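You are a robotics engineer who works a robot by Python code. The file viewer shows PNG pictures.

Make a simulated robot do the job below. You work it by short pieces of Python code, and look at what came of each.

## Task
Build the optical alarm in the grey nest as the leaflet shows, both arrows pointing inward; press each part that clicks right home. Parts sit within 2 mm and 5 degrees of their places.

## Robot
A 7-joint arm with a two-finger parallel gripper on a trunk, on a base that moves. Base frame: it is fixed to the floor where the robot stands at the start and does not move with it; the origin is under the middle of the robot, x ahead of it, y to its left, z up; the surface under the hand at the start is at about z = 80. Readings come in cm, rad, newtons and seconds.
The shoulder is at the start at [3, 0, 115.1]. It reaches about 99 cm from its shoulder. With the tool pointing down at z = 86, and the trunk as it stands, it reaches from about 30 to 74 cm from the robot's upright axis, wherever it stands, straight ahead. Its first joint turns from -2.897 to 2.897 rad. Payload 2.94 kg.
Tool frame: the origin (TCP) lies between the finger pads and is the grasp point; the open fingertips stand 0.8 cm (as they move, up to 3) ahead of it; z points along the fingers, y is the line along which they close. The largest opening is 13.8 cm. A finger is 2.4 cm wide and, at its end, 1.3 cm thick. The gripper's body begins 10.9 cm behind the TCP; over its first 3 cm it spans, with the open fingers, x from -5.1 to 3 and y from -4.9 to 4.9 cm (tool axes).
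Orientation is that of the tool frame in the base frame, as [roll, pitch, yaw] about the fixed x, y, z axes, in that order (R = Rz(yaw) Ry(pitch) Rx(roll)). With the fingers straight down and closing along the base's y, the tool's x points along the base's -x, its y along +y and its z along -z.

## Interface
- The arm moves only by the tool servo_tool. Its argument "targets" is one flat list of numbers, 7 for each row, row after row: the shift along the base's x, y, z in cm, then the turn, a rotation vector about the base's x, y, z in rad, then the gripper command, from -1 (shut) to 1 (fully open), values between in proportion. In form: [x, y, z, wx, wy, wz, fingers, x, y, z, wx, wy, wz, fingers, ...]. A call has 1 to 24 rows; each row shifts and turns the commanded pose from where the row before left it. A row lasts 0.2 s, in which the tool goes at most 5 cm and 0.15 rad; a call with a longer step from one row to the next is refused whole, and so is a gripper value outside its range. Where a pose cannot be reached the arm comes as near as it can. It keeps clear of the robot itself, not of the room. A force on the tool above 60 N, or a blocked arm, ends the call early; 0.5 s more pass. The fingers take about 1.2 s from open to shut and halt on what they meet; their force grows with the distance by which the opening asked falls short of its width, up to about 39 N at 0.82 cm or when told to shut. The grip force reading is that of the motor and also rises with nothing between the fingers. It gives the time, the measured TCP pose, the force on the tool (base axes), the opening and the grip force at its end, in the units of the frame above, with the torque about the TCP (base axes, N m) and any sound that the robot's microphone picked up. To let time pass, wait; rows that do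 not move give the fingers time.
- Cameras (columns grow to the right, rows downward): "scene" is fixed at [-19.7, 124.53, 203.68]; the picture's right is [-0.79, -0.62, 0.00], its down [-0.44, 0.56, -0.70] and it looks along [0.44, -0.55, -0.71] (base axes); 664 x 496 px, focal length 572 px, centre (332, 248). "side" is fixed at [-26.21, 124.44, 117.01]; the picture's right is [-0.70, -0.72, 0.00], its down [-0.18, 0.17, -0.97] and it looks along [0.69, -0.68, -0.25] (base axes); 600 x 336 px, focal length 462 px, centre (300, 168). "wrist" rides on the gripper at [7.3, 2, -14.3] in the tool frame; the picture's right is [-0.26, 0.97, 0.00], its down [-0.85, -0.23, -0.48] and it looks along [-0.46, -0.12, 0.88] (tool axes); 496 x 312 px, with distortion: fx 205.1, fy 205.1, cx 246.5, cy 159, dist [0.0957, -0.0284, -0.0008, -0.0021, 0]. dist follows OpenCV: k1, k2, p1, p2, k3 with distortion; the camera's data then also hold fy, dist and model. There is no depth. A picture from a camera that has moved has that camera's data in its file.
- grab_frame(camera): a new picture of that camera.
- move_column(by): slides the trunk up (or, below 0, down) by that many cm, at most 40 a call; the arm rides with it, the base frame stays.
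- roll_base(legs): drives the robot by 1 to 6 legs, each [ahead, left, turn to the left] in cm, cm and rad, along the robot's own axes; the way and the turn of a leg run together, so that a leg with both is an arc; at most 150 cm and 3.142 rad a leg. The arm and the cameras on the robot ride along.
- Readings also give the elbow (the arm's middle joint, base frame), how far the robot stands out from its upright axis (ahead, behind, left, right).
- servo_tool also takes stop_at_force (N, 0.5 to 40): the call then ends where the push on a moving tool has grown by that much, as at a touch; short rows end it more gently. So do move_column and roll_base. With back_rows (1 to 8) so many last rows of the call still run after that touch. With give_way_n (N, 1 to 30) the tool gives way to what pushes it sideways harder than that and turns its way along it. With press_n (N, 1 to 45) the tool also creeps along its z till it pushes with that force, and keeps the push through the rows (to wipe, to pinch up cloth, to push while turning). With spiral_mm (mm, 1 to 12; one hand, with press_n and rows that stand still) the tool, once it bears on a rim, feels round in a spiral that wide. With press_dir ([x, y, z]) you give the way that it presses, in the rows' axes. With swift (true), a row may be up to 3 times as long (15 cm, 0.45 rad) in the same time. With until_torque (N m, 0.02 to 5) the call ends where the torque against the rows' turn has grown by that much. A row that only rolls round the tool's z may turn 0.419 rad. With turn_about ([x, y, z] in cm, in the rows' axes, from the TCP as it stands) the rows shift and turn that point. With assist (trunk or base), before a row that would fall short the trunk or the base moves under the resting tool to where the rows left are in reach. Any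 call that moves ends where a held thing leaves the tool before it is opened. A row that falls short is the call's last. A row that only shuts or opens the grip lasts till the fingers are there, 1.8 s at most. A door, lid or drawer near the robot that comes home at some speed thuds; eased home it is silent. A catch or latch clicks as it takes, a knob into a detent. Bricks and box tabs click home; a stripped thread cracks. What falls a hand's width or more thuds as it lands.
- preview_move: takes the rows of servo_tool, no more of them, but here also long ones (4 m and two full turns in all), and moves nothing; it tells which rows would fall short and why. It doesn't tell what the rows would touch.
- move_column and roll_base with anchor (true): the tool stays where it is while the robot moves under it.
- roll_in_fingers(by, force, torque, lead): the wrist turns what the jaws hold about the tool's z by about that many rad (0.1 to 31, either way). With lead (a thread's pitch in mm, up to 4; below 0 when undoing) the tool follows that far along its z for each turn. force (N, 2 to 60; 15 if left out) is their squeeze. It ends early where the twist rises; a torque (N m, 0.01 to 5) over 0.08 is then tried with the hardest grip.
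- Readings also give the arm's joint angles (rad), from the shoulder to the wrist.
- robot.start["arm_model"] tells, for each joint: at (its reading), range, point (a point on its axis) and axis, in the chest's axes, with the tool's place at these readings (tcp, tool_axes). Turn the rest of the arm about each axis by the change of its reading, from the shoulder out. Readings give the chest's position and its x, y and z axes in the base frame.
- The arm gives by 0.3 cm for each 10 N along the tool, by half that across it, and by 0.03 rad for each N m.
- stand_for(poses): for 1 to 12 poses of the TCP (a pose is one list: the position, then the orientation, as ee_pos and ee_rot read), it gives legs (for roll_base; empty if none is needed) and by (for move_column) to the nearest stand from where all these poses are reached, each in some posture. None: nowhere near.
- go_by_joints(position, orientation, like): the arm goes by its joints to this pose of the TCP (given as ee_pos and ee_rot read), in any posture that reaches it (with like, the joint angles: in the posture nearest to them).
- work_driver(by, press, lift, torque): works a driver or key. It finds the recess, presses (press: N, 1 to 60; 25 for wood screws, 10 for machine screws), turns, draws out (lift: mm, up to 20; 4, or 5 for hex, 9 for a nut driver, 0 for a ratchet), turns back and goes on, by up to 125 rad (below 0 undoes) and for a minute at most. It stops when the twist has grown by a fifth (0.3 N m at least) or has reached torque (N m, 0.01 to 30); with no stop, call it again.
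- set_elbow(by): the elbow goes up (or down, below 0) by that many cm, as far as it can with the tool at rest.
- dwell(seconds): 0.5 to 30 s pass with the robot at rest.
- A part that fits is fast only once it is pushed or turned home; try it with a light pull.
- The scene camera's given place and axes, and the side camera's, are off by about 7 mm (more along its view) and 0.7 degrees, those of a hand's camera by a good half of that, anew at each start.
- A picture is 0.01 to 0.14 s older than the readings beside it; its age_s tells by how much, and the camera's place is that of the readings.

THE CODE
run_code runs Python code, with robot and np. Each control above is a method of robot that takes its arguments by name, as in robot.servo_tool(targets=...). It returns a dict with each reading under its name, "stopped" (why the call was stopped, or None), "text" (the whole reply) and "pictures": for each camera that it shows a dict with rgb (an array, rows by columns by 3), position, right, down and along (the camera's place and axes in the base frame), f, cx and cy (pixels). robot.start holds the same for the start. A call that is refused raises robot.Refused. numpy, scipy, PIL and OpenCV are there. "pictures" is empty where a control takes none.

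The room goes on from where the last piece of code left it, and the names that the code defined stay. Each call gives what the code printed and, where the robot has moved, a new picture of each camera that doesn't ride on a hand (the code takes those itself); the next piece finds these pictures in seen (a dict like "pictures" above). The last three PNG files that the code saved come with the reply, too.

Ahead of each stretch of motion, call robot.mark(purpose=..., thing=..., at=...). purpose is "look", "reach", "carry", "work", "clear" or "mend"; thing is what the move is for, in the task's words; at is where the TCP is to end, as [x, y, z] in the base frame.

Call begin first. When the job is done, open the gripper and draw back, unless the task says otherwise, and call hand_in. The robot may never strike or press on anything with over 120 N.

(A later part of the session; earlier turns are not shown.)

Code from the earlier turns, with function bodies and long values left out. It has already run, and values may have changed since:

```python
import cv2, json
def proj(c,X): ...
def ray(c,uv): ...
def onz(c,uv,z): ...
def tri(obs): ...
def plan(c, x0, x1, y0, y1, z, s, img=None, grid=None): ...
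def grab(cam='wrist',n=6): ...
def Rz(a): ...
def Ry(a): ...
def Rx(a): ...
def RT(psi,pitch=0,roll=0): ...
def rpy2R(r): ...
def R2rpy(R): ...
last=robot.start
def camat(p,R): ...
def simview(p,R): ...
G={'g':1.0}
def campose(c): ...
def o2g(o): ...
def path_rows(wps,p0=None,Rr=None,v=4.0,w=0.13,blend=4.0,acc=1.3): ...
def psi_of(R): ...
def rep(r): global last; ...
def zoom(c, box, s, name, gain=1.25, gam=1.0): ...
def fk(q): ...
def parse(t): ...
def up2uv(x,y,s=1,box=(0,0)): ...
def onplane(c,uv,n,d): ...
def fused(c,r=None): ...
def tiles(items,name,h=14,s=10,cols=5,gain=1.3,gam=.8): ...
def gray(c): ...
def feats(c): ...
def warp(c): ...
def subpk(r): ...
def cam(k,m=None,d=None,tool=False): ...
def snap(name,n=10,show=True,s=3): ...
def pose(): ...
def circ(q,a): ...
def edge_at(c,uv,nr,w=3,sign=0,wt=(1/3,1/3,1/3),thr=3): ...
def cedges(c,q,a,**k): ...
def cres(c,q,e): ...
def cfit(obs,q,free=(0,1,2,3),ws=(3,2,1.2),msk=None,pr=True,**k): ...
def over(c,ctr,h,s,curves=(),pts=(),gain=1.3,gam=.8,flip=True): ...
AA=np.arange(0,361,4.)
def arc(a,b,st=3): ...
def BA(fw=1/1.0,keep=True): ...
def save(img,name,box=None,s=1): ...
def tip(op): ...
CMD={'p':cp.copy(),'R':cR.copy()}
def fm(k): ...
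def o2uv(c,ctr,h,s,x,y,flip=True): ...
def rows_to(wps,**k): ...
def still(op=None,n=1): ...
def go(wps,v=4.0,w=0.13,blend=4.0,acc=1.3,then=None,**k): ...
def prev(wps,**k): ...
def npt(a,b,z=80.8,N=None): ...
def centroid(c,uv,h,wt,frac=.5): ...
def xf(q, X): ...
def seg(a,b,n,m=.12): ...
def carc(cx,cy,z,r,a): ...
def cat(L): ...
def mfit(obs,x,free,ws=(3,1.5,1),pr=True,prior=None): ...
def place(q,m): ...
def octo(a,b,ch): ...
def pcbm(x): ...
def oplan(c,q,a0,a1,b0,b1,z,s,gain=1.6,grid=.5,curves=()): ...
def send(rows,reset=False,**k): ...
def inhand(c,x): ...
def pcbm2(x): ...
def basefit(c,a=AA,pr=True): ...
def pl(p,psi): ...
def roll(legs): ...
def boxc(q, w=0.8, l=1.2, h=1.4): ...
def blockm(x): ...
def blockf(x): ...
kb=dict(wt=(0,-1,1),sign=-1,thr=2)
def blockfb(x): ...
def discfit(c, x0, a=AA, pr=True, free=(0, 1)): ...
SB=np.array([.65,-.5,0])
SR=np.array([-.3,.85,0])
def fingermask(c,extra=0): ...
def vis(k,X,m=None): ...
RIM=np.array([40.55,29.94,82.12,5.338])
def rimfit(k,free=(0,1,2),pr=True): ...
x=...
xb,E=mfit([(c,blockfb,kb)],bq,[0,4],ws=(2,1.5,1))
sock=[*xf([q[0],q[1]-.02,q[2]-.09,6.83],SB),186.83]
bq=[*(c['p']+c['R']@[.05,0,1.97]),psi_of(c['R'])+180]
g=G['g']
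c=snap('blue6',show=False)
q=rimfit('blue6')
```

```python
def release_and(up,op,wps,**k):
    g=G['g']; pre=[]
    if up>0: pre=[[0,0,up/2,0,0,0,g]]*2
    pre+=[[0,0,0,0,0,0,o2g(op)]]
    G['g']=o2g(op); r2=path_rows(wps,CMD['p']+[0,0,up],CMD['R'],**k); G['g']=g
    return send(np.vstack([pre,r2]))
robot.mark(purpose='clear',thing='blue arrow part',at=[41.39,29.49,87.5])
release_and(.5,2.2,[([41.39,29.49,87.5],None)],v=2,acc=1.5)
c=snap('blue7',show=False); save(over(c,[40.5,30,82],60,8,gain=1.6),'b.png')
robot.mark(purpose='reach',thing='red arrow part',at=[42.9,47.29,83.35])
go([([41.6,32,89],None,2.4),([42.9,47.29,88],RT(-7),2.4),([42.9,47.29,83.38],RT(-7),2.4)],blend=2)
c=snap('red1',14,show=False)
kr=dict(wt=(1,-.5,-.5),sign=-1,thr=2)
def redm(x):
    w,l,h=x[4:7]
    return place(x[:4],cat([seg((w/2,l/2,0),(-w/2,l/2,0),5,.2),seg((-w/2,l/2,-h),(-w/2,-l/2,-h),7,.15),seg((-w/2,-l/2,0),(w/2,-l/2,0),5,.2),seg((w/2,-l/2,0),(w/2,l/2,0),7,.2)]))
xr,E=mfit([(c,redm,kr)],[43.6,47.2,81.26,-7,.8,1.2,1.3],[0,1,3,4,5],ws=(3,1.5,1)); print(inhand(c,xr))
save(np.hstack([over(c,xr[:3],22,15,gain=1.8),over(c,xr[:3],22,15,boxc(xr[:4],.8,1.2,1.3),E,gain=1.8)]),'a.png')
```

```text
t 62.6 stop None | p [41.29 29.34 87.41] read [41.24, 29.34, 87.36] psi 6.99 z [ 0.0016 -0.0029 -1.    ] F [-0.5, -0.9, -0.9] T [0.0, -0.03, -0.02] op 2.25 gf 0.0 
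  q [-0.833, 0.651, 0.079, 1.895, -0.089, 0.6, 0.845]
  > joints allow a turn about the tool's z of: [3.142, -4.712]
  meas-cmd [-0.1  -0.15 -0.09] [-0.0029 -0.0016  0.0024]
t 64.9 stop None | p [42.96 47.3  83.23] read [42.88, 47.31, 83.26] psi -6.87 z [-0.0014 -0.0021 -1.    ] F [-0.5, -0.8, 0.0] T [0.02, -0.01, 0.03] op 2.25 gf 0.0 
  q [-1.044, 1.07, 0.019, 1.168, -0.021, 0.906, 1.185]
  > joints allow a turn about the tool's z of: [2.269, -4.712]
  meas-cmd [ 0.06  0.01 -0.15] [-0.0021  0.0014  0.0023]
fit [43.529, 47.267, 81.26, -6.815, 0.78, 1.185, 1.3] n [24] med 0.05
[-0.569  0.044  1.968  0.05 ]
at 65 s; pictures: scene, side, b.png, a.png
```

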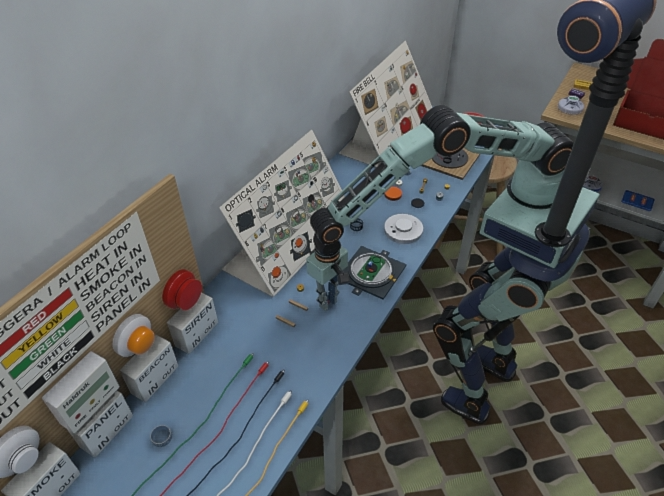

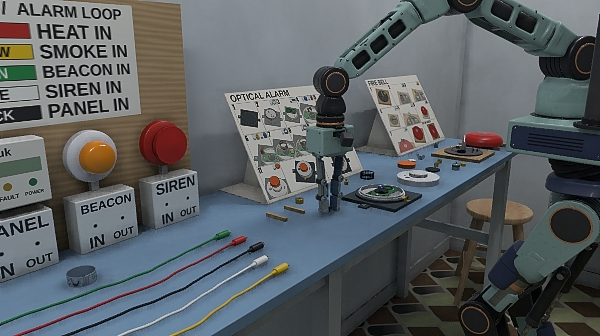

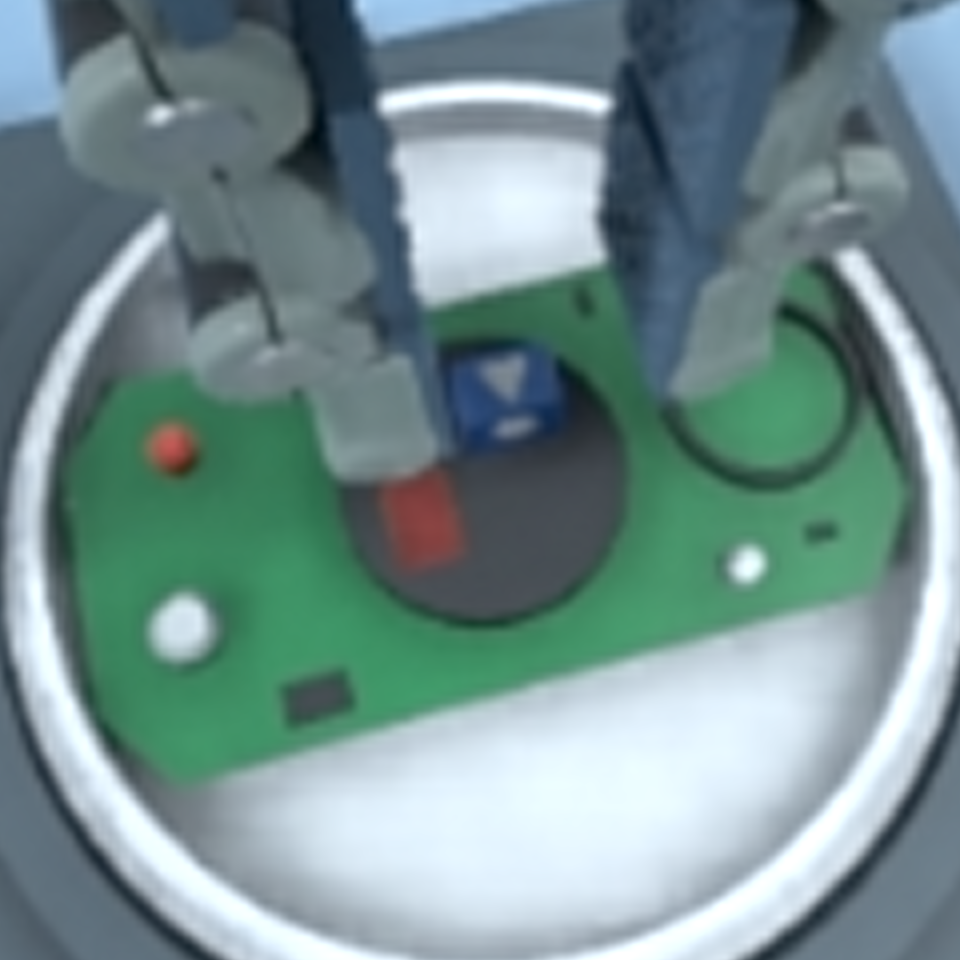

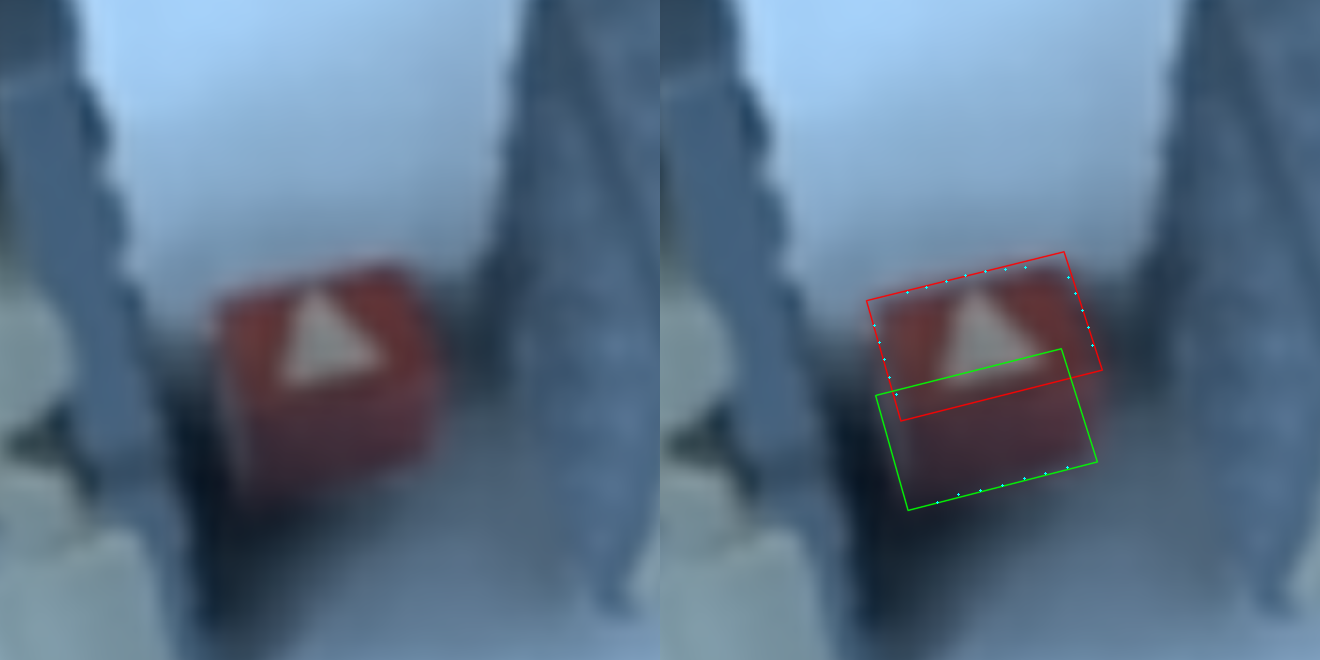

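```python
g=G['g']
send(np.vstack([[[-.13,.04,.06,0,0,0,g]],still(),still(0.8,2)]))
def redfb(x):
    w,l,h=x[4:7]
    return place(x[:4],cat([seg((-w/2,l/2,-h),(-w/2,-l/2,-h),7,.25),seg((w/2,-l/2,0),(w/2,l/2,0),7,.25)]))
c=snap('red2',14,show=False); b=c['p']+c['R']@[-.7,0,2]
xr,E=mfit([(c,redfb,kr)],[b[0],b[1],81.26,psi_of(c['R']),.8,1.2,1.3],[0,4],ws=(3,1.5,1)); ih=inhand(c,xr); print(ih)
assert 1.05<last['opening']<1.3 and -.85<ih[0]<-.55
Rp=RT(-83.15); sk=xf([40.57,29.94,0,6.83],SR); tb=sk-Rp@[ih[0],0,0]
robot.mark(purpose='carry',thing='red arrow part into its socket',at=[float(tb[0]),float(tb[1]),85.1])
go([([42.8,47,88.3],RT(-12)),([tb[0],tb[1],88.3],Rp),([tb[0],tb[1],85.9],Rp)],blend=2)
c=snap('red3',14,show=False); q=rimfit('red3'); b=c['p']+c['R']@[ih[0],0,ih[2]]
xr,E=mfit([(c,redfb,kr)],[*b,psi_of(c['R']),.8,1.2,1.3],[1,4],ws=(2,1.5,1)); print(inhand(c,xr))
sock=[*xf([q[0],q[1]-.02,q[2]-.09,6.83],SR),-83.17]; print('socket',np.round(sock,3),'block',xr[:4].round(3))
save(np.hstack([over(c,xr[:3],22,15,gain=2.5),over(c,xr[:3],22,15,boxc(xr[:4],.8,1.2,1.3)+boxc(sock,.9,1.3,0)[:1],E,gain=2.5)]),'a.png')
```

```text
t 66.3 stop None | p [42.8  47.35 83.4 ] read [42.81, 47.39, 83.43] psi -6.83 z [-0.0022 -0.0018 -1.    ] F [0.1, 0.3, 0.7] T [-0.05, -0.02, -0.01] op 1.2 gf 16.3 
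  q [-1.047, 1.065, 0.019, 1.175, -0.021, 0.904, 1.187]
  > mean force: [-0.08, -0.16, -0.16]
  > joints allow a turn about the tool's z of: [2.269, -4.712]
  meas-cmd [ 0.03  0.02 -0.04] [-0.0018  0.0022  0.0029]
fit [43.552, 47.263, 81.26, -6.834, 0.831, 1.2, 1.3] n [10] med 0.15
[-0.764  0.008  2.135  0.   ]
t 70.0 stop None | p [40.01 31.51 85.76] read [39.98, 31.62, 85.74] psi -83.35 z [-0.0007  0.0015 -1.    ] F [-0.1, 0.1, 0.2] T [0.02, -0.05, 0.02] op 1.2 gf 16.3 
  q [-1.159, 0.721, -0.272, 1.861, 0.319, 0.6, 2.14]
  > joints allow a turn about the tool's z of: [1.396, -6.283]
  meas-cmd [-0.07  0.01 -0.14] [ 0.0015  0.0007 -0.0034]
circle [40.531 29.918 82.172  5.338] n [66] med 0.10
fit [40.095, 30.728, 83.625, -83.347, 0.909, 1.2, 1.3] n [14] med 0.15
[-0.794 -0.003  2.135  0.   ]
socket [ 40.132  30.706  82.082 -83.17 ] block [ 40.095  30.728  83.625 -83.347]
at 70 s; pictures: scene, side, a.png
```

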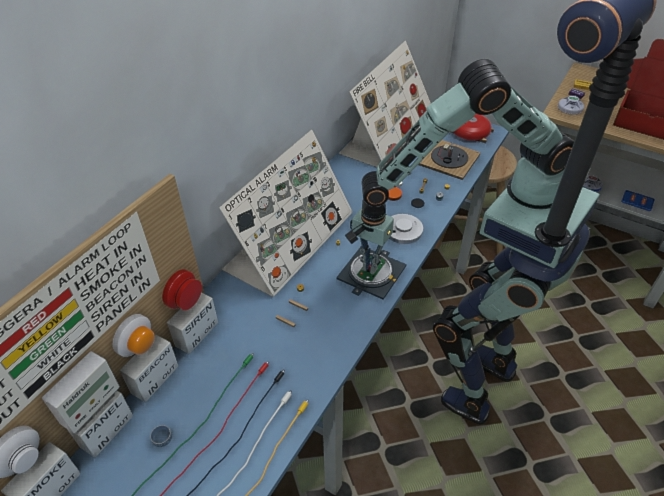

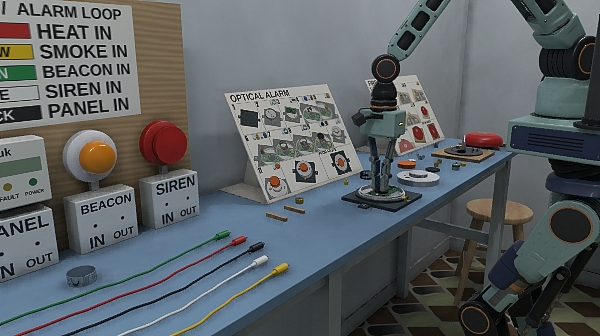

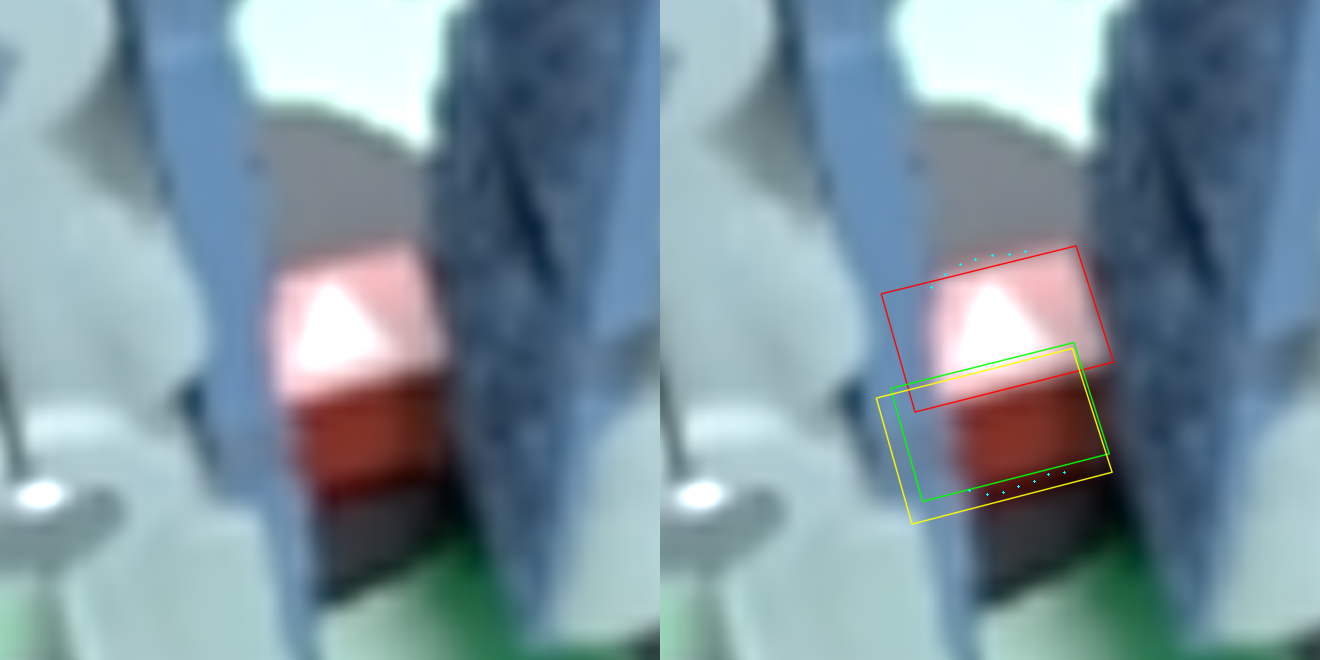

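```python
robot.mark(purpose='work',thing='press the red arrow part home',at=[40.05,31.5,85.15])
g=G['g']
send([[.03,-.01,-.1,0,0,.002,g]]+[[0,0,-.12,0,0,0,g]]*10,stop_at_force=9)
c=snap('red4',14,show=False); q=rimfit('red4'); b=c['p']+c['R']@[-.79,0,ih[2]]; print('block top above rim',b[2]-q[2],'(blue 1.05)')
sock=[*xf([q[0],q[1]-.02,q[2]-.09,6.83],SR),-83.17]; print('socket',np.round(sock,3),'block',b.round(3))
save(np.hstack([over(cam(k,tool=True),[-.7,0,2.5],22,15,gain=2.2) for k in('red3','red4')]),'a.png')
```

```text
t 72.6 stop stopped in row 11: the force on the tool changed by as much as was asked; the commanded pose now lies on the row's line, as far along as the tool got | p [40.05 31.37 85.23] read [40.08, 31.4, 85.3] psi -83.16 z [-0.0026 -0.0002 -1.    ] F [0.2, 0.4, 0.4] T [-0.04, 0.0, 0.02] op 1.2 gf 16.3 
  q [-1.152, 0.731, -0.267, 1.859, 0.323, 0.595, 2.131]
  > joints allow a turn about the tool's z of: [1.396, -6.283]
  > heard: snap
  > stopped in row 11: the force on the tool changed by as much as was asked; the commanded pose now lies on the row's line, as far along as the tool got
  meas-cmd [-0.06 -0.13  0.63] [-0.0002  0.0026 -0.0021]
circle [40.563 29.816 82.168  5.338] n [67] med 0.10
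block top above rim 0.922768988648528 (blue 1.05)
socket [ 40.164  30.604  82.078 -83.17 ] block [40.143 30.582 83.091]
at 73 s; pictures: scene, side, a.png
```

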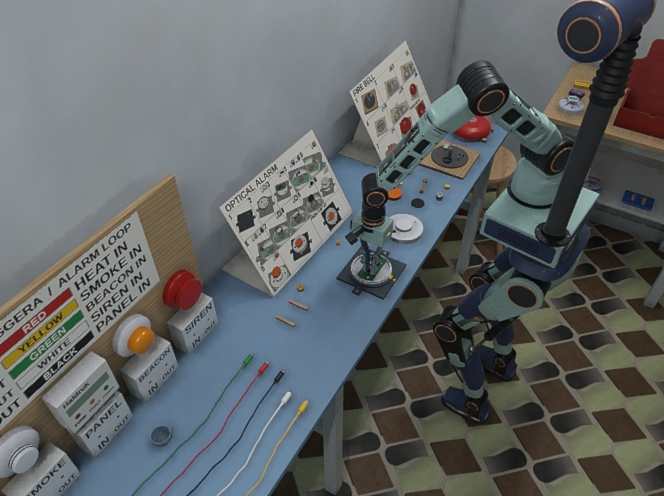

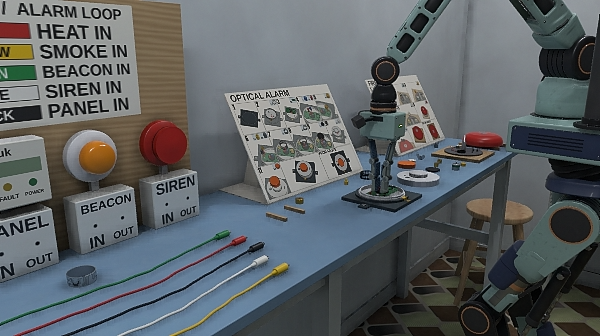

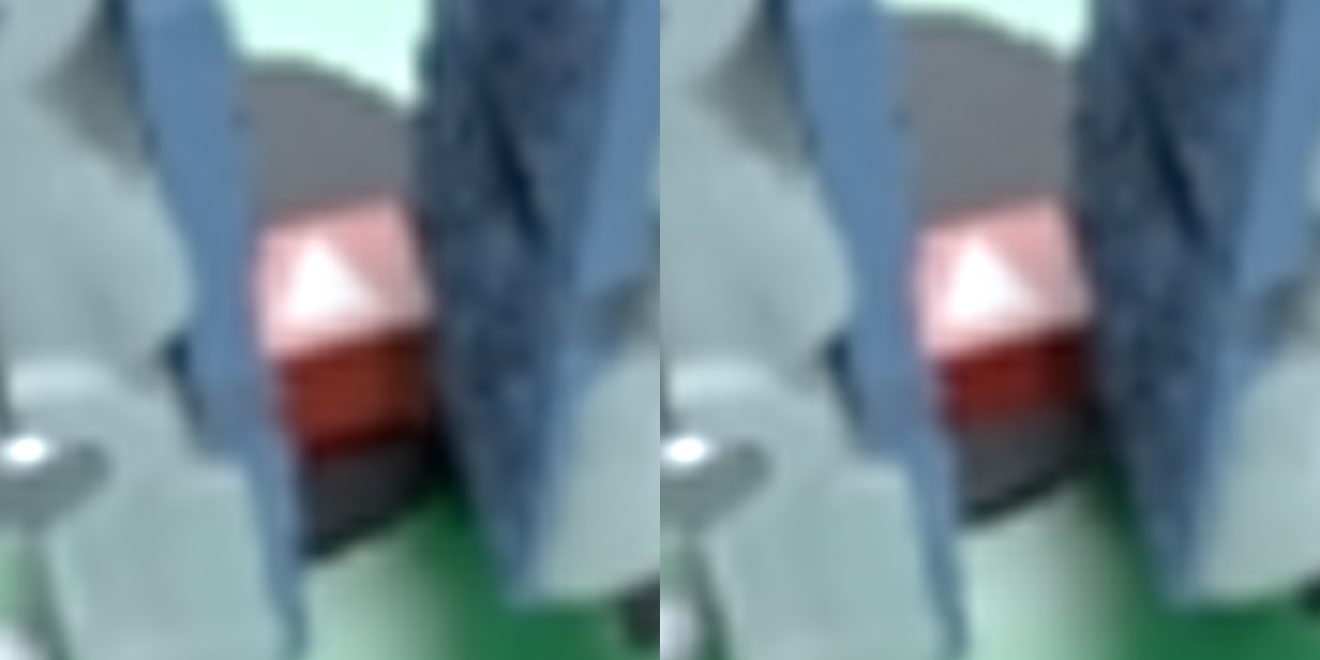

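```python
def cylm(c,sub=None,near=True):
    # silhouette of an upright cylinder x=(cx,cy,ztop,r,h)
    def fn(x):
        az=np.degrees(np.arctan2(*(c['position'][:2]-np.array(x[:2]))[::-1]))
        fa=arc(95,265,10) if sub is None else 180+np.array(sub); na=arc(-85,85,10) if sub is None else np.array(sub)
        return cat([carc(x[0],x[1],x[2],x[3],az+fa)]+([carc(x[0],x[1],x[2]-x[4],x[3],az+na)] if near else []))
    return fn
ky=dict(wt=(.5,.5,-1),sign=-1,thr=4)
xz,E=mfit([(cam(k),cylm(cam(k)),ky) for k in('A','pcb1','pcb5','pcb2')],[52.6,47.4,81.15,1.0,1.2],range(5),ws=(4,2,1))
xy,E2=mfit([(cam(k),lambda x,c=cam(k):carc(x[0],x[1],x[2]-x[4],x[3],np.degrees(np.arctan2(*(c['position'][:2]-np.array(x[:2]))[::-1]))+arc(-88,88,16)),ky) for k in('A','pcb6','base9','s2')],[55.3,26.6,81.15,.5,1.2],[0,1,3],ws=(3,2,1))
save(np.vstack([np.hstack([over(cam(k),xz[:3],20,8,[circ(xz[:4],AA),circ(xz[:4]-[0,0,xz[4],0],AA)]) for k in('A','pcb1','pcb5','pcb2')]),np.hstack([over(cam(k),xy[:3],20,8,[circ(xy[:4],AA),circ(xy[:4]-[0,0,xy[4],0],AA),circ([*xy[:2],82,.25],AA)]) for k in('A','pcb6','base9','s2')])]),'c.png')
robot.mark(purpose='clear',thing='red arrow part',at=[40.1,31.5,88])
release_and(0,2.1,[(CMD['p']+[0,0,2.6],None)],v=2,acc=1.5)
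c=snap('red5',show=False); save(over(c,[40.5,30,82],60,8,gain=1.5),'b.png')
robot.mark(purpose='reach',thing='brass sounder',at=[float(xz[0]),float(xz[1]),83.4])
tz=np.array([xz[0],xz[1],0])-RT(-80)@[-.25,0,0]
W=[([41.5,33.5,89],None,2.6),([tz[0],tz[1],88],RT(-80),3.4),([tz[0],tz[1],83.5],RT(-80),3.4)]
prev(W,blend=2); go(W,blend=2)
c=snap('bz1',14,show=False)
x1,E=mfit([(c,cylm(c),ky)],xz,[0,1],ws=(3,2,1)); print(inhand(c,x1))
save(np.hstack([over(c,x1[:3],30,11,gain=1.8),over(c,x1[:3],30,11,[circ(x1[:4],AA),circ(x1[:4]-[0,0,x1[4],0],AA)],E,gain=1.8)]),'a.png')
```

```text
fit [52.834, 47.428, 81.112, 0.978, 1.14] n [36, 36, 36, 36] med 0.20
fit [55.321, 26.607, 81.15, 0.563, 1.2] n [12, 12, 12, 12] med 0.33
t 74.0 stop None | p [40.15 31.39 87.86] read [40.19, 31.43, 87.84] psi -83.20 z [-0.0029  0.0008 -1.    ] F [0.1, 0.8, 0.5] T [-0.02, -0.01, -0.01] op 2.14 gf 0.0 
  q [-1.168, 0.677, -0.288, 1.862, 0.304, 0.646, 2.145]
  > joints allow a turn about the tool's z of: [1.396, -6.283]
  meas-cmd [ 0.04 -0.11  0.03] [ 0.0008  0.0029 -0.003 ]
10 rows every row is in reach
t 76.5 stop None | p [52.78 47.48 83.42] read [52.79, 47.49, 83.45] psi -80.21 z [ 0.0026  0.     -1.    ] F [0.1, 0.4, -0.6] T [-0.01, -0.01, -0.04] op 3.31 gf 0.0 
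  q [-1.033, 1.274, -0.276, 0.763, 0.29, 1.131, 2.222]
  > joints allow a turn about the tool's z of: [0.873, -5.585]
  meas-cmd [-0.02 -0.19 -0.08] [ 0.     -0.0026 -0.0036]
fit [52.798, 47.33, 81.112, 0.978, 1.14] n [26] med 0.20
[-0.151 -0.009  2.311 81.18 ]
at 76 s; pictures: scene, side, c.png, b.png, a.png
```

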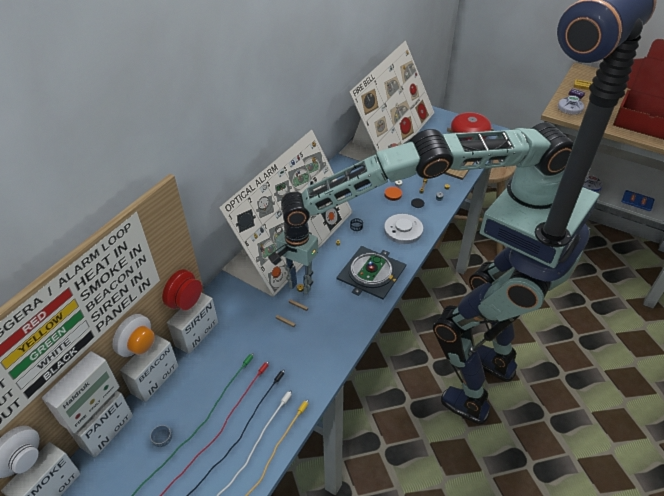

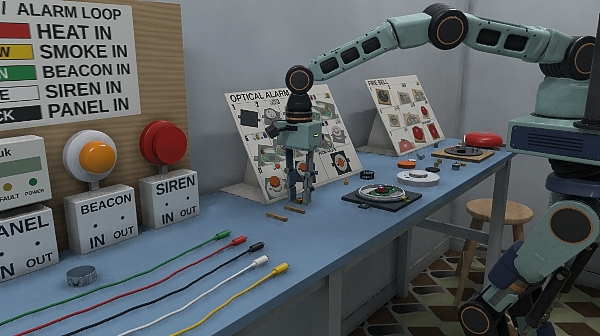

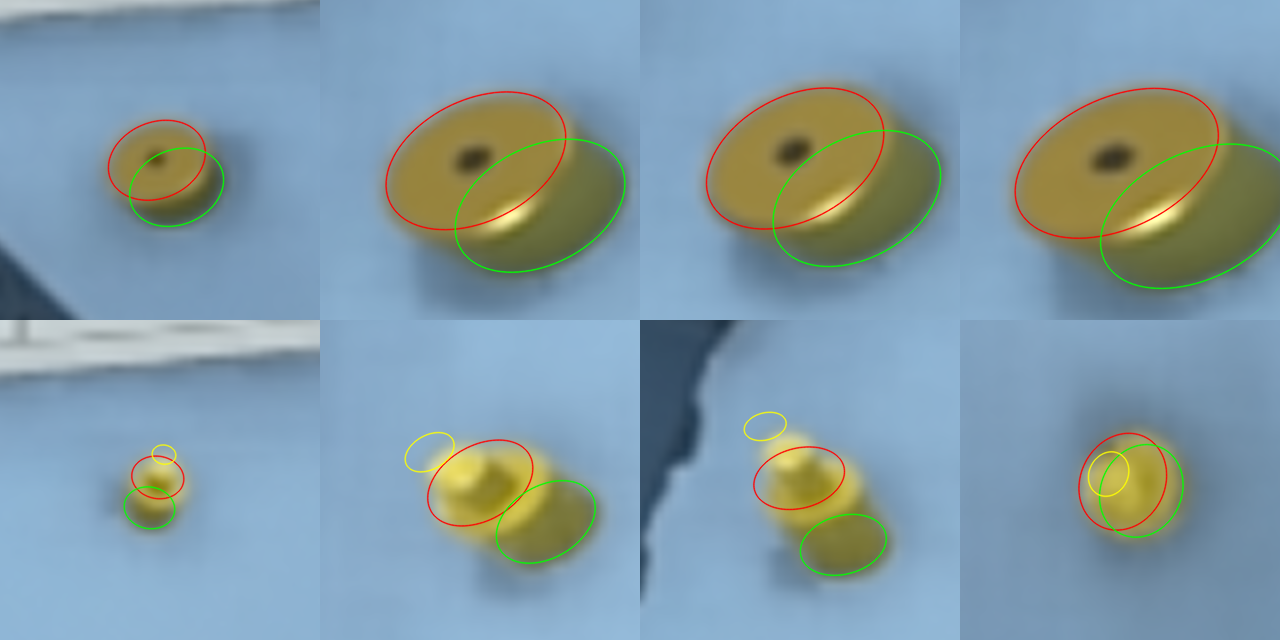

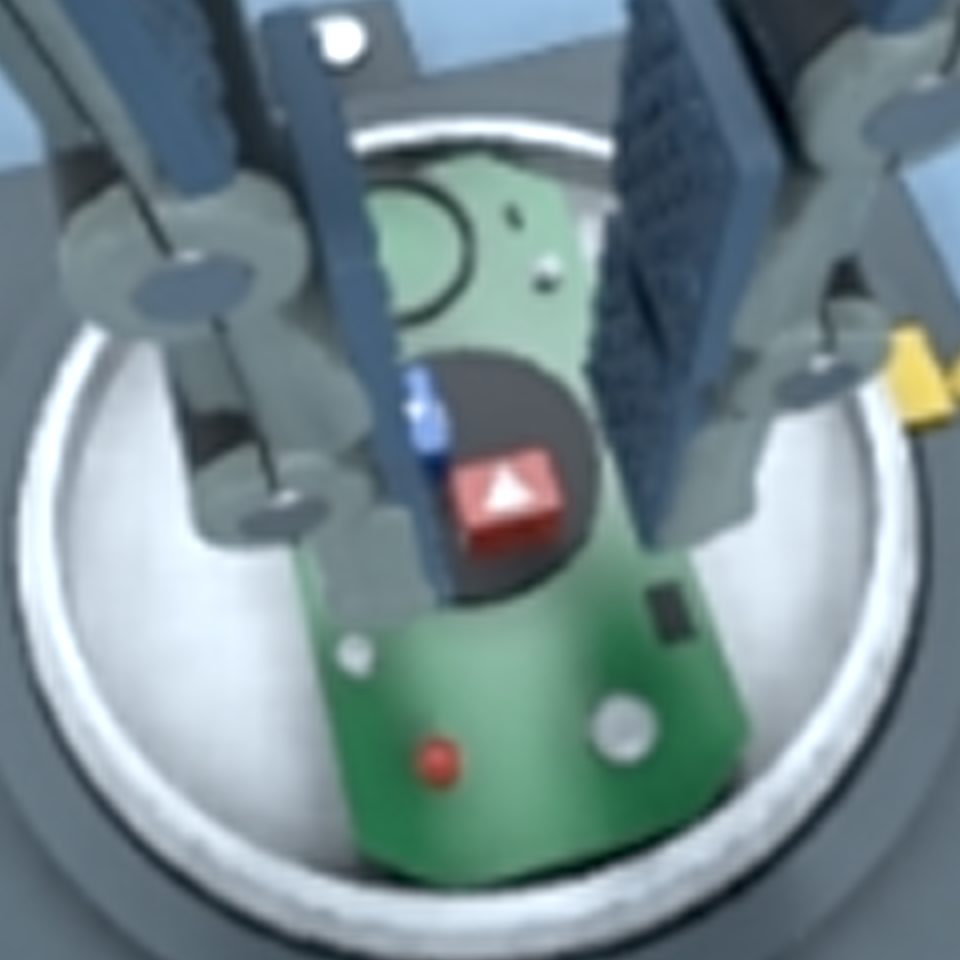

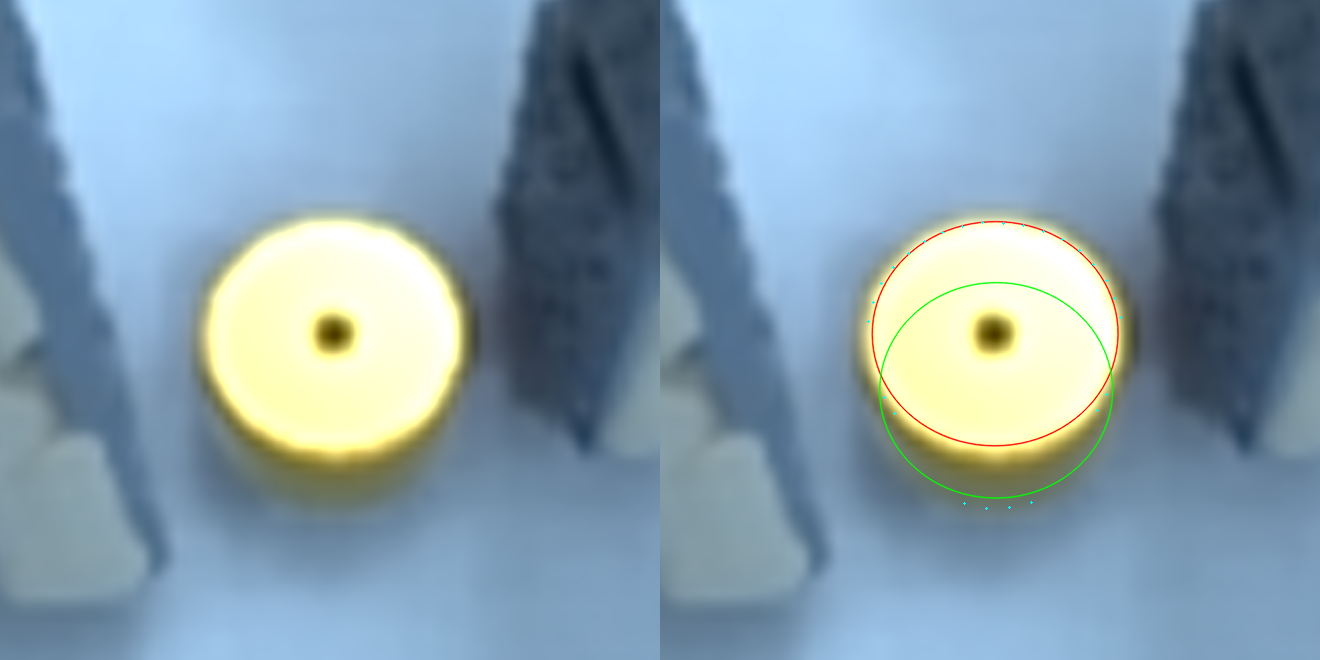

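```python
def ringm(c,P,sgn):
    def fn(x):
        ctr=xf(P,[x[0],x[1],0]); az=np.degrees(np.arctan2(*(c['position'][:2]-ctr[:2])[::-1])); a=arc(0,350,10); far=np.cos(np.radians(a-az))<0
        if sgn<0: return cat([carc(*ctr[:2],P[2],x[2],a[far]),carc(*ctr[:2],P[2]+x[4],x[2],a[~far])])
        a=a[np.cos(np.radians(a-P[3]+90))<.6]; far=np.cos(np.radians(a-az))<0
        return cat([carc(*ctr[:2],P[2]+x[4],x[3],a[far]),carc(*ctr[:2],P[2],x[3],a[~far])])
    return fn
PV={'pcb2':[36.542,48.775,80.12,20.75],'A':[36.547,48.794,80.12,20.75],'pcb9':[40.548,29.942,81.73,6.83],'s2':[40.568,29.952,81.73,6.83]}
xs,_=mfit([(cam(k),ringm(cam(k),P_,s),dict(wt=(0,1,0),sign=s,thr=4)) for k,P_ in PV.items() for s in(-1,1)],[.2,-3.6,1.07,1.27,.3],range(5),ws=(1.5,1))
SZ=np.array([xs[0],xs[1],0])
hs=[(cam(k),centroid(cam(k),proj(cam(k),xz[:3]),h,(-1,-1,0))) for k,h in(('pcb1',5),('pcb5',5),('bz1',5),('A',3.5))]; Xh,e=tri(hs); print(Xh,e)
send(still(1.7,2))
c=snap('bz2',14,show=False); uvh=centroid(c,proj(c,x1[:3]),5,(-1,-1,0)); ih=inhand(c,[*onz(c,uvh,81.12),0]); print(ih,uvh)
assert 1.9<last['opening']<2.2
Rp=RT(-83.15); tb=xf([40.57,29.92,0,6.83],SZ)-Rp@[ih[0],0,0]
robot.mark(purpose='carry',thing='brass sounder into its ring',at=[float(tb[0]),float(tb[1]),85.2])
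go([([52.3,46.5,88],None),([tb[0]+.5,tb[1],88],Rp),([tb[0],tb[1],86.0],Rp)],blend=1.5,v=3.5,acc=1)
c=snap('bz3',14,show=False); q=rimfit('bz3'); uv2=centroid(c,uvh,5,(-1,-1,0)); b=onz(c,uv2,c['p'][2]-ih[2]); print(uv2)
sock=xf([q[0],q[1]-.02,q[2]-.09,6.83],SZ); print('socket',sock.round(3),'part',b.round(3))
save(np.hstack([over(c,b,33,10,gain=1.6),over(c,b,33,10,[circ([*b,1.02],AA),circ([b[0],b[1],b[2]-1.15,1.02],AA),circ([*sock,xs[3]],AA)],gain=1.6)]),'a.png')
```

```text
fit [0.194, -3.707, 1.067, 1.278, 0.083] n [36, 25, 36, 25, 36, 26, 36, 26] med 0.12
[52.81515375 47.42125362 81.18082265] [array([-0.1,  0.5]), array([-0. , -0.2]), array([-0. , -0.3]), array([0., 0.])]
t 77.5 stop None | p [52.77 47.47 83.46] read [52.78, 47.48, 83.49] psi -80.21 z [ 0.0026  0.0001 -1.    ] F [0.6, 0.9, 0.3] T [0.01, 0.0, 0.02] op 2.07 gf 14.8 
  q [-1.033, 1.272, -0.276, 0.764, 0.29, 1.131, 2.222]
  > mean force: [-0.19, -0.03, 0.3]
  > joints allow a turn about the tool's z of: [0.873, -5.585]
  meas-cmd [-0.03 -0.2  -0.04] [ 0.0001 -0.0026 -0.0037]
[-0.124 -0.009  2.342 80.21 ] [245.45886679 144.51095547]
t 80.4 stop None | p [41.18 26.13 86.07] read [41.1, 26.11, 86.04] psi -83.09 z [-0.0003 -0.0034 -1.    ] F [-0.1, -0.6, -0.3] T [-0.01, 0.0, 0.04] op 2.07 gf 14.4 
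  q [-1.079, 0.656, -0.272, 1.984, 0.319, 0.543, 2.032]
  > joints allow a turn about the tool's z of: [1.571, -6.283]
  meas-cmd [-0.01 -0.25  0.07] [-0.0034  0.0003  0.001 ]
circle [40.518 29.834 82.173  5.338] n [88] med 0.10
[245.5189734 144.500927 ]
socket [41.151 26.157 82.083] part [41.19  26.002 83.727]
at 80 s; pictures: scene, side, a.png
```

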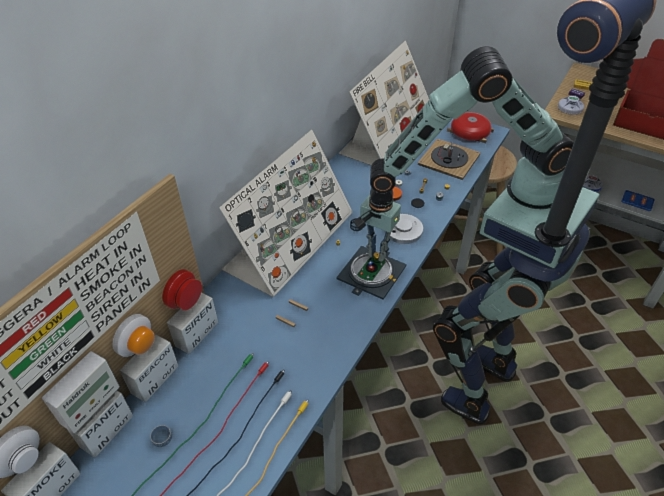

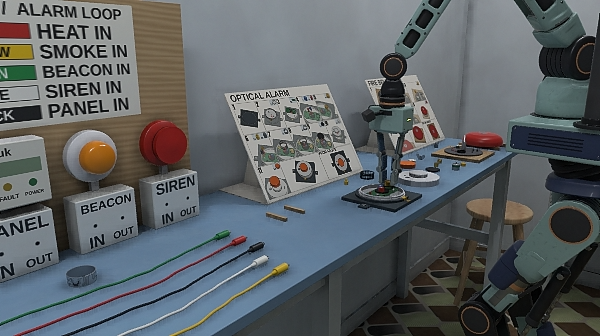

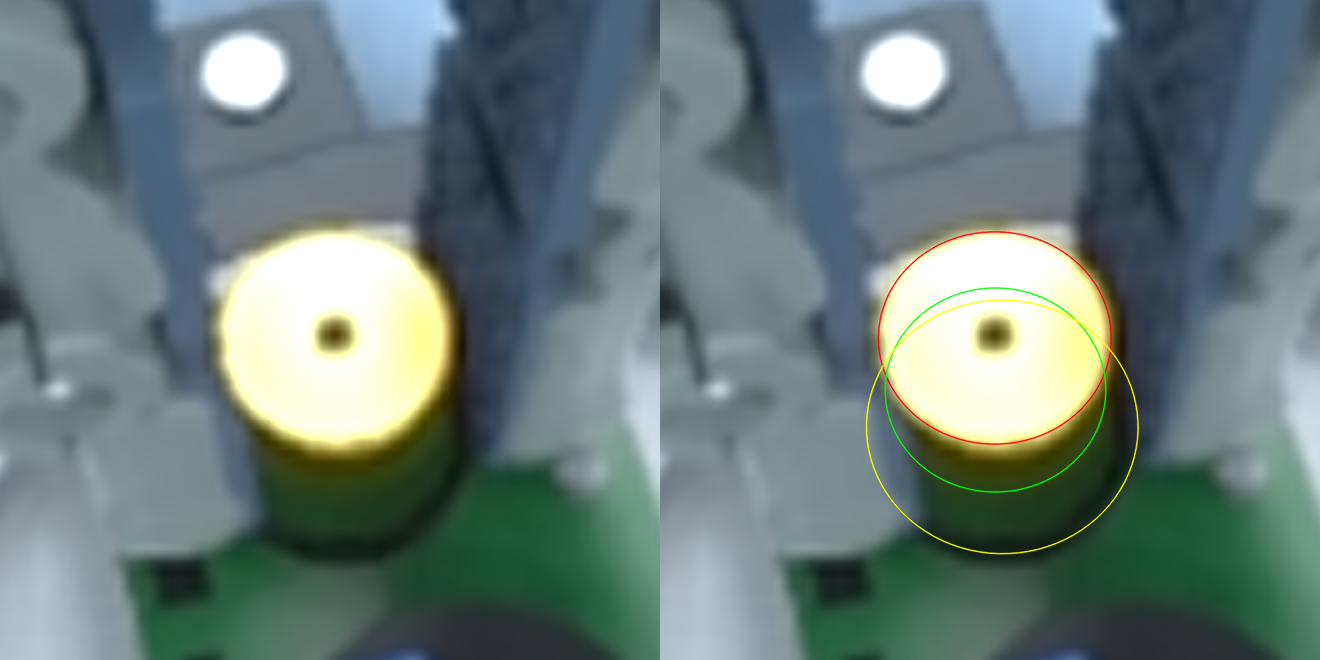

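```python
g=G['g']
send([[-.04,.15,-.25,0,0,0,g],[0,0,-.2,0,0,0,g]])
c=snap('bz4',10,show=False); q=rimfit('bz4'); uv2=centroid(c,uvh,5,(-1,-1,0)); b=onz(c,uv2,c['p'][2]-ih[2])
sock=xf([q[0],q[1]-.02,q[2]-.39,6.83],SZ); d=sock-b; print('socket',sock.round(3),'part',b.round(3))
assert np.hypot(*d[:2])<.13
robot.mark(purpose='work',thing='press the brass sounder home',at=[41.15,26.3,85.25])
send([[d[0],d[1],-.05,0,0,0,g]]+[[0,0,-.12,0,0,0,g]]*9,stop_at_force=8)
c=snap('bz5',10,show=False); q=rimfit('bz5'); uv2=centroid(c,uvh,5,(-1,-1,0)); b=onz(c,uv2,c['p'][2]-ih[2])
sock=xf([q[0],q[1]-.02,q[2]-.39,6.83],SZ); print('socket',sock.round(3),'part',b.round(3),uv2)
save(np.hstack([over(cam('bz4'),b+[0,0,.3],33,10,gain=2),over(c,b,33,10,gain=2)]),'a.png')
```

```text
t 81.1 stop None | p [41.25 26.43 85.51] read [41.22, 26.37, 85.5] psi -83.21 z [-0.0001 -0.003  -1.    ] F [0.3, 0.4, 0.5] T [0.01, 0.03, 0.02] op 2.07 gf 14.9 
  q [-1.077, 0.67, -0.267, 1.979, 0.325, 0.534, 2.032]
  > joints allow a turn about the tool's z of: [1.571, -6.283]
  meas-cmd [ 0.1  -0.11 -0.04] [-0.003   0.0001 -0.0011]
circle [40.593 29.924 82.105  5.338] n [88] med 0.10
socket [41.227 26.247 81.715] part [41.257 26.298 83.168]
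t 83.0 stop stopped in row 7: the force on the tool changed by as much as was asked; the commanded pose now lies on the row's line, as far along as the tool got | p [41.27 26.42 85.26] read [41.27, 26.43, 85.26] psi -83.18 z [ 0.0014 -0.0045 -1.    ] F [0.0, -0.3, 1.2] T [-0.03, -0.03, 0.02] op 2.07 gf 14.2 
  q [-1.075, 0.677, -0.265, 1.979, 0.328, 0.527, 2.03]
  > joints allow a turn about the tool's z of: [1.571, -6.283]
  > heard: snap
  > stopped in row 7: the force on the tool changed by as much as was asked; the commanded pose now lies on the row's line, as far along as the tool got
  meas-cmd [ 0.16 -0.07  0.48] [-0.0045 -0.0014 -0.0005]
circle [40.662 29.937 82.199  5.338] n [87] med 0.10
socket [41.296 26.26  81.809] part [41.285 26.275 82.92 ] [245.48081667 144.57606567]
at 83 s; pictures: scene, side, a.png
```

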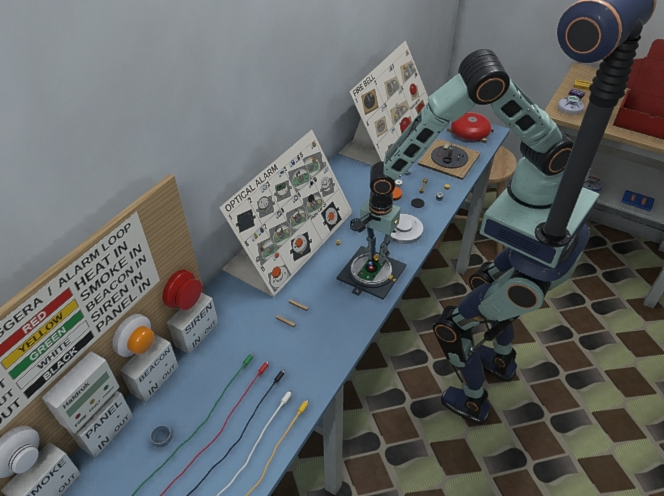

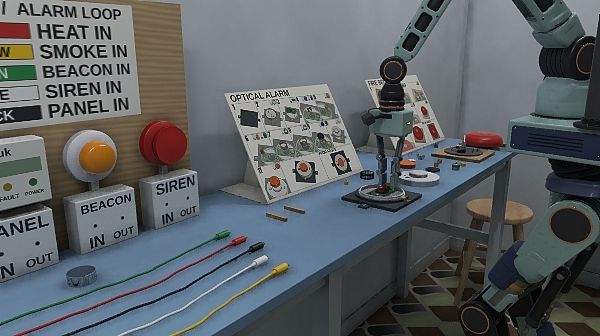

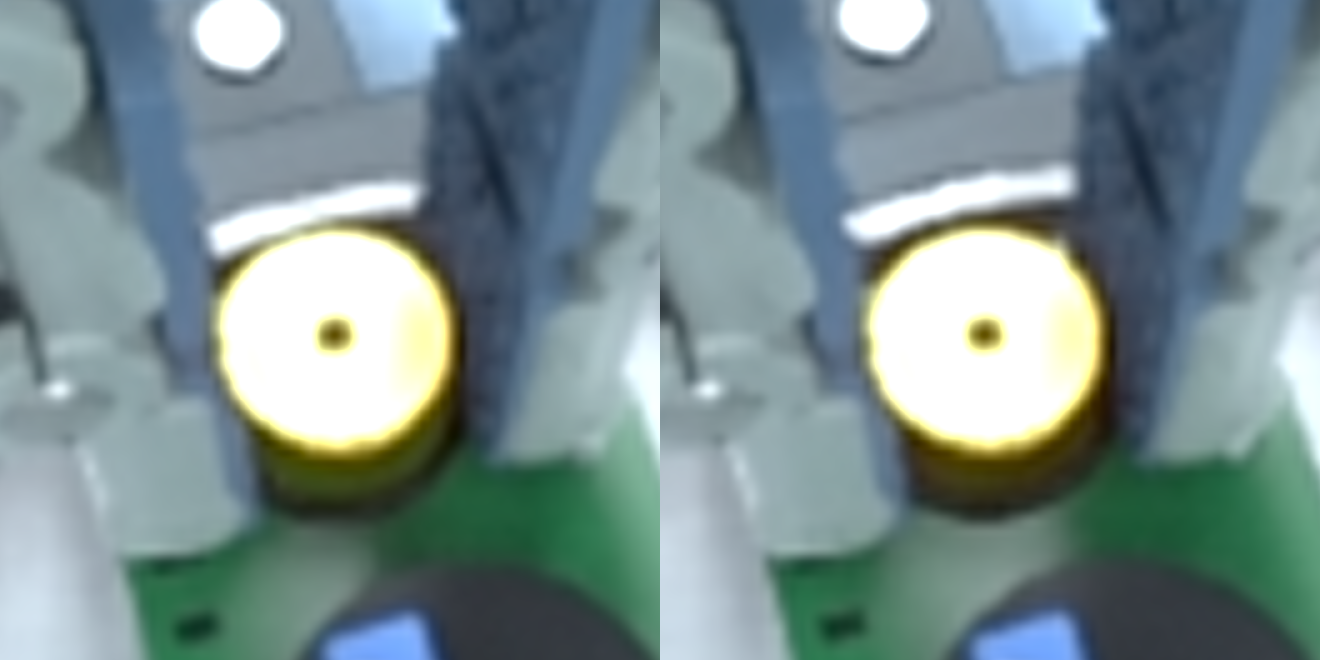

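```python
def relcam(c,P):
    R=Rz(P[3]).T;o=dict(c);o.update(position=R@(c['position']-np.array(P[:3])),right=R@c['right'],down=R@c['down'],along=R@c['along']);return o
def pcbpose(k,pr=False):
    q=rimfit(k,pr=pr); return [q[0],q[1]-.02,q[2]-.39,6.83]
for k in('blue4','blue7','red5','bz3','pcb9','s2'): PV[k]=pcbpose(k)
for nm,X,wt,h in(('led',[1.3,3.6,.3],(1,-1,0),7),('sw',[-.9,3.85,.6],(1,-.6,.6),8)):
    ob=[]
    for k,P_ in PV.items():
        c=relcam(cam(k),P_); uv=proj(c,X)
        if uv[1]>9: ob.append((c,centroid(c,uv,h,wt)))
    X,e=tri(ob); print(nm,X.round(3),np.array(e).ravel())
    if nm=='led': SL=np.array([X[0],X[1],0])
    else: SW=np.array([X[0],X[1],0])
def stack(x,y,prof): return [circ([x,y,79.95+h,r],AA) for h,r in prof]
yp=[(0,.55),(.95,.55),(1.65,.25)]
gp=[(0,.75),(.95,.75),(1.8,.5)]
gc=onz(cam('blue1'),up2uv(458,897,3),79.95); print(gc)
save(np.vstack([np.hstack([over(cam(k),[55.32,26.58,80.8],16,14,stack(55.32,26.58,yp)) for k in('pcb6','base9','bz3')]),np.hstack([over(cam('blue1'),[*gc[:2],80.8],16,14,gain=2),over(cam('blue1'),[*gc[:2],80.8],16,14,stack(*gc[:2],gp),gain=2),over(cam('blue2'),[*gc[:2],80.8],32,7,stack(*gc[:2],gp),gain=2)])]),'a.png')
```

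```text
led [1.294 3.619 0.361] [-0.   0.   0.4 -0.2 -0.1  0.   0.1  0.1 -0.6 -0.3  0.2 -0.1  0.3 -0.2]
sw [-0.913  3.836  0.477] [-0.2  0.1  0.  -0.2 -0.2 -0.2  0.4  0.3 -0.6 -0.1  0.3  0.1  0.  -0.2]
[ 63.88144835 -37.44189547  79.95      ]
at 83 s; pictures: a.png
```

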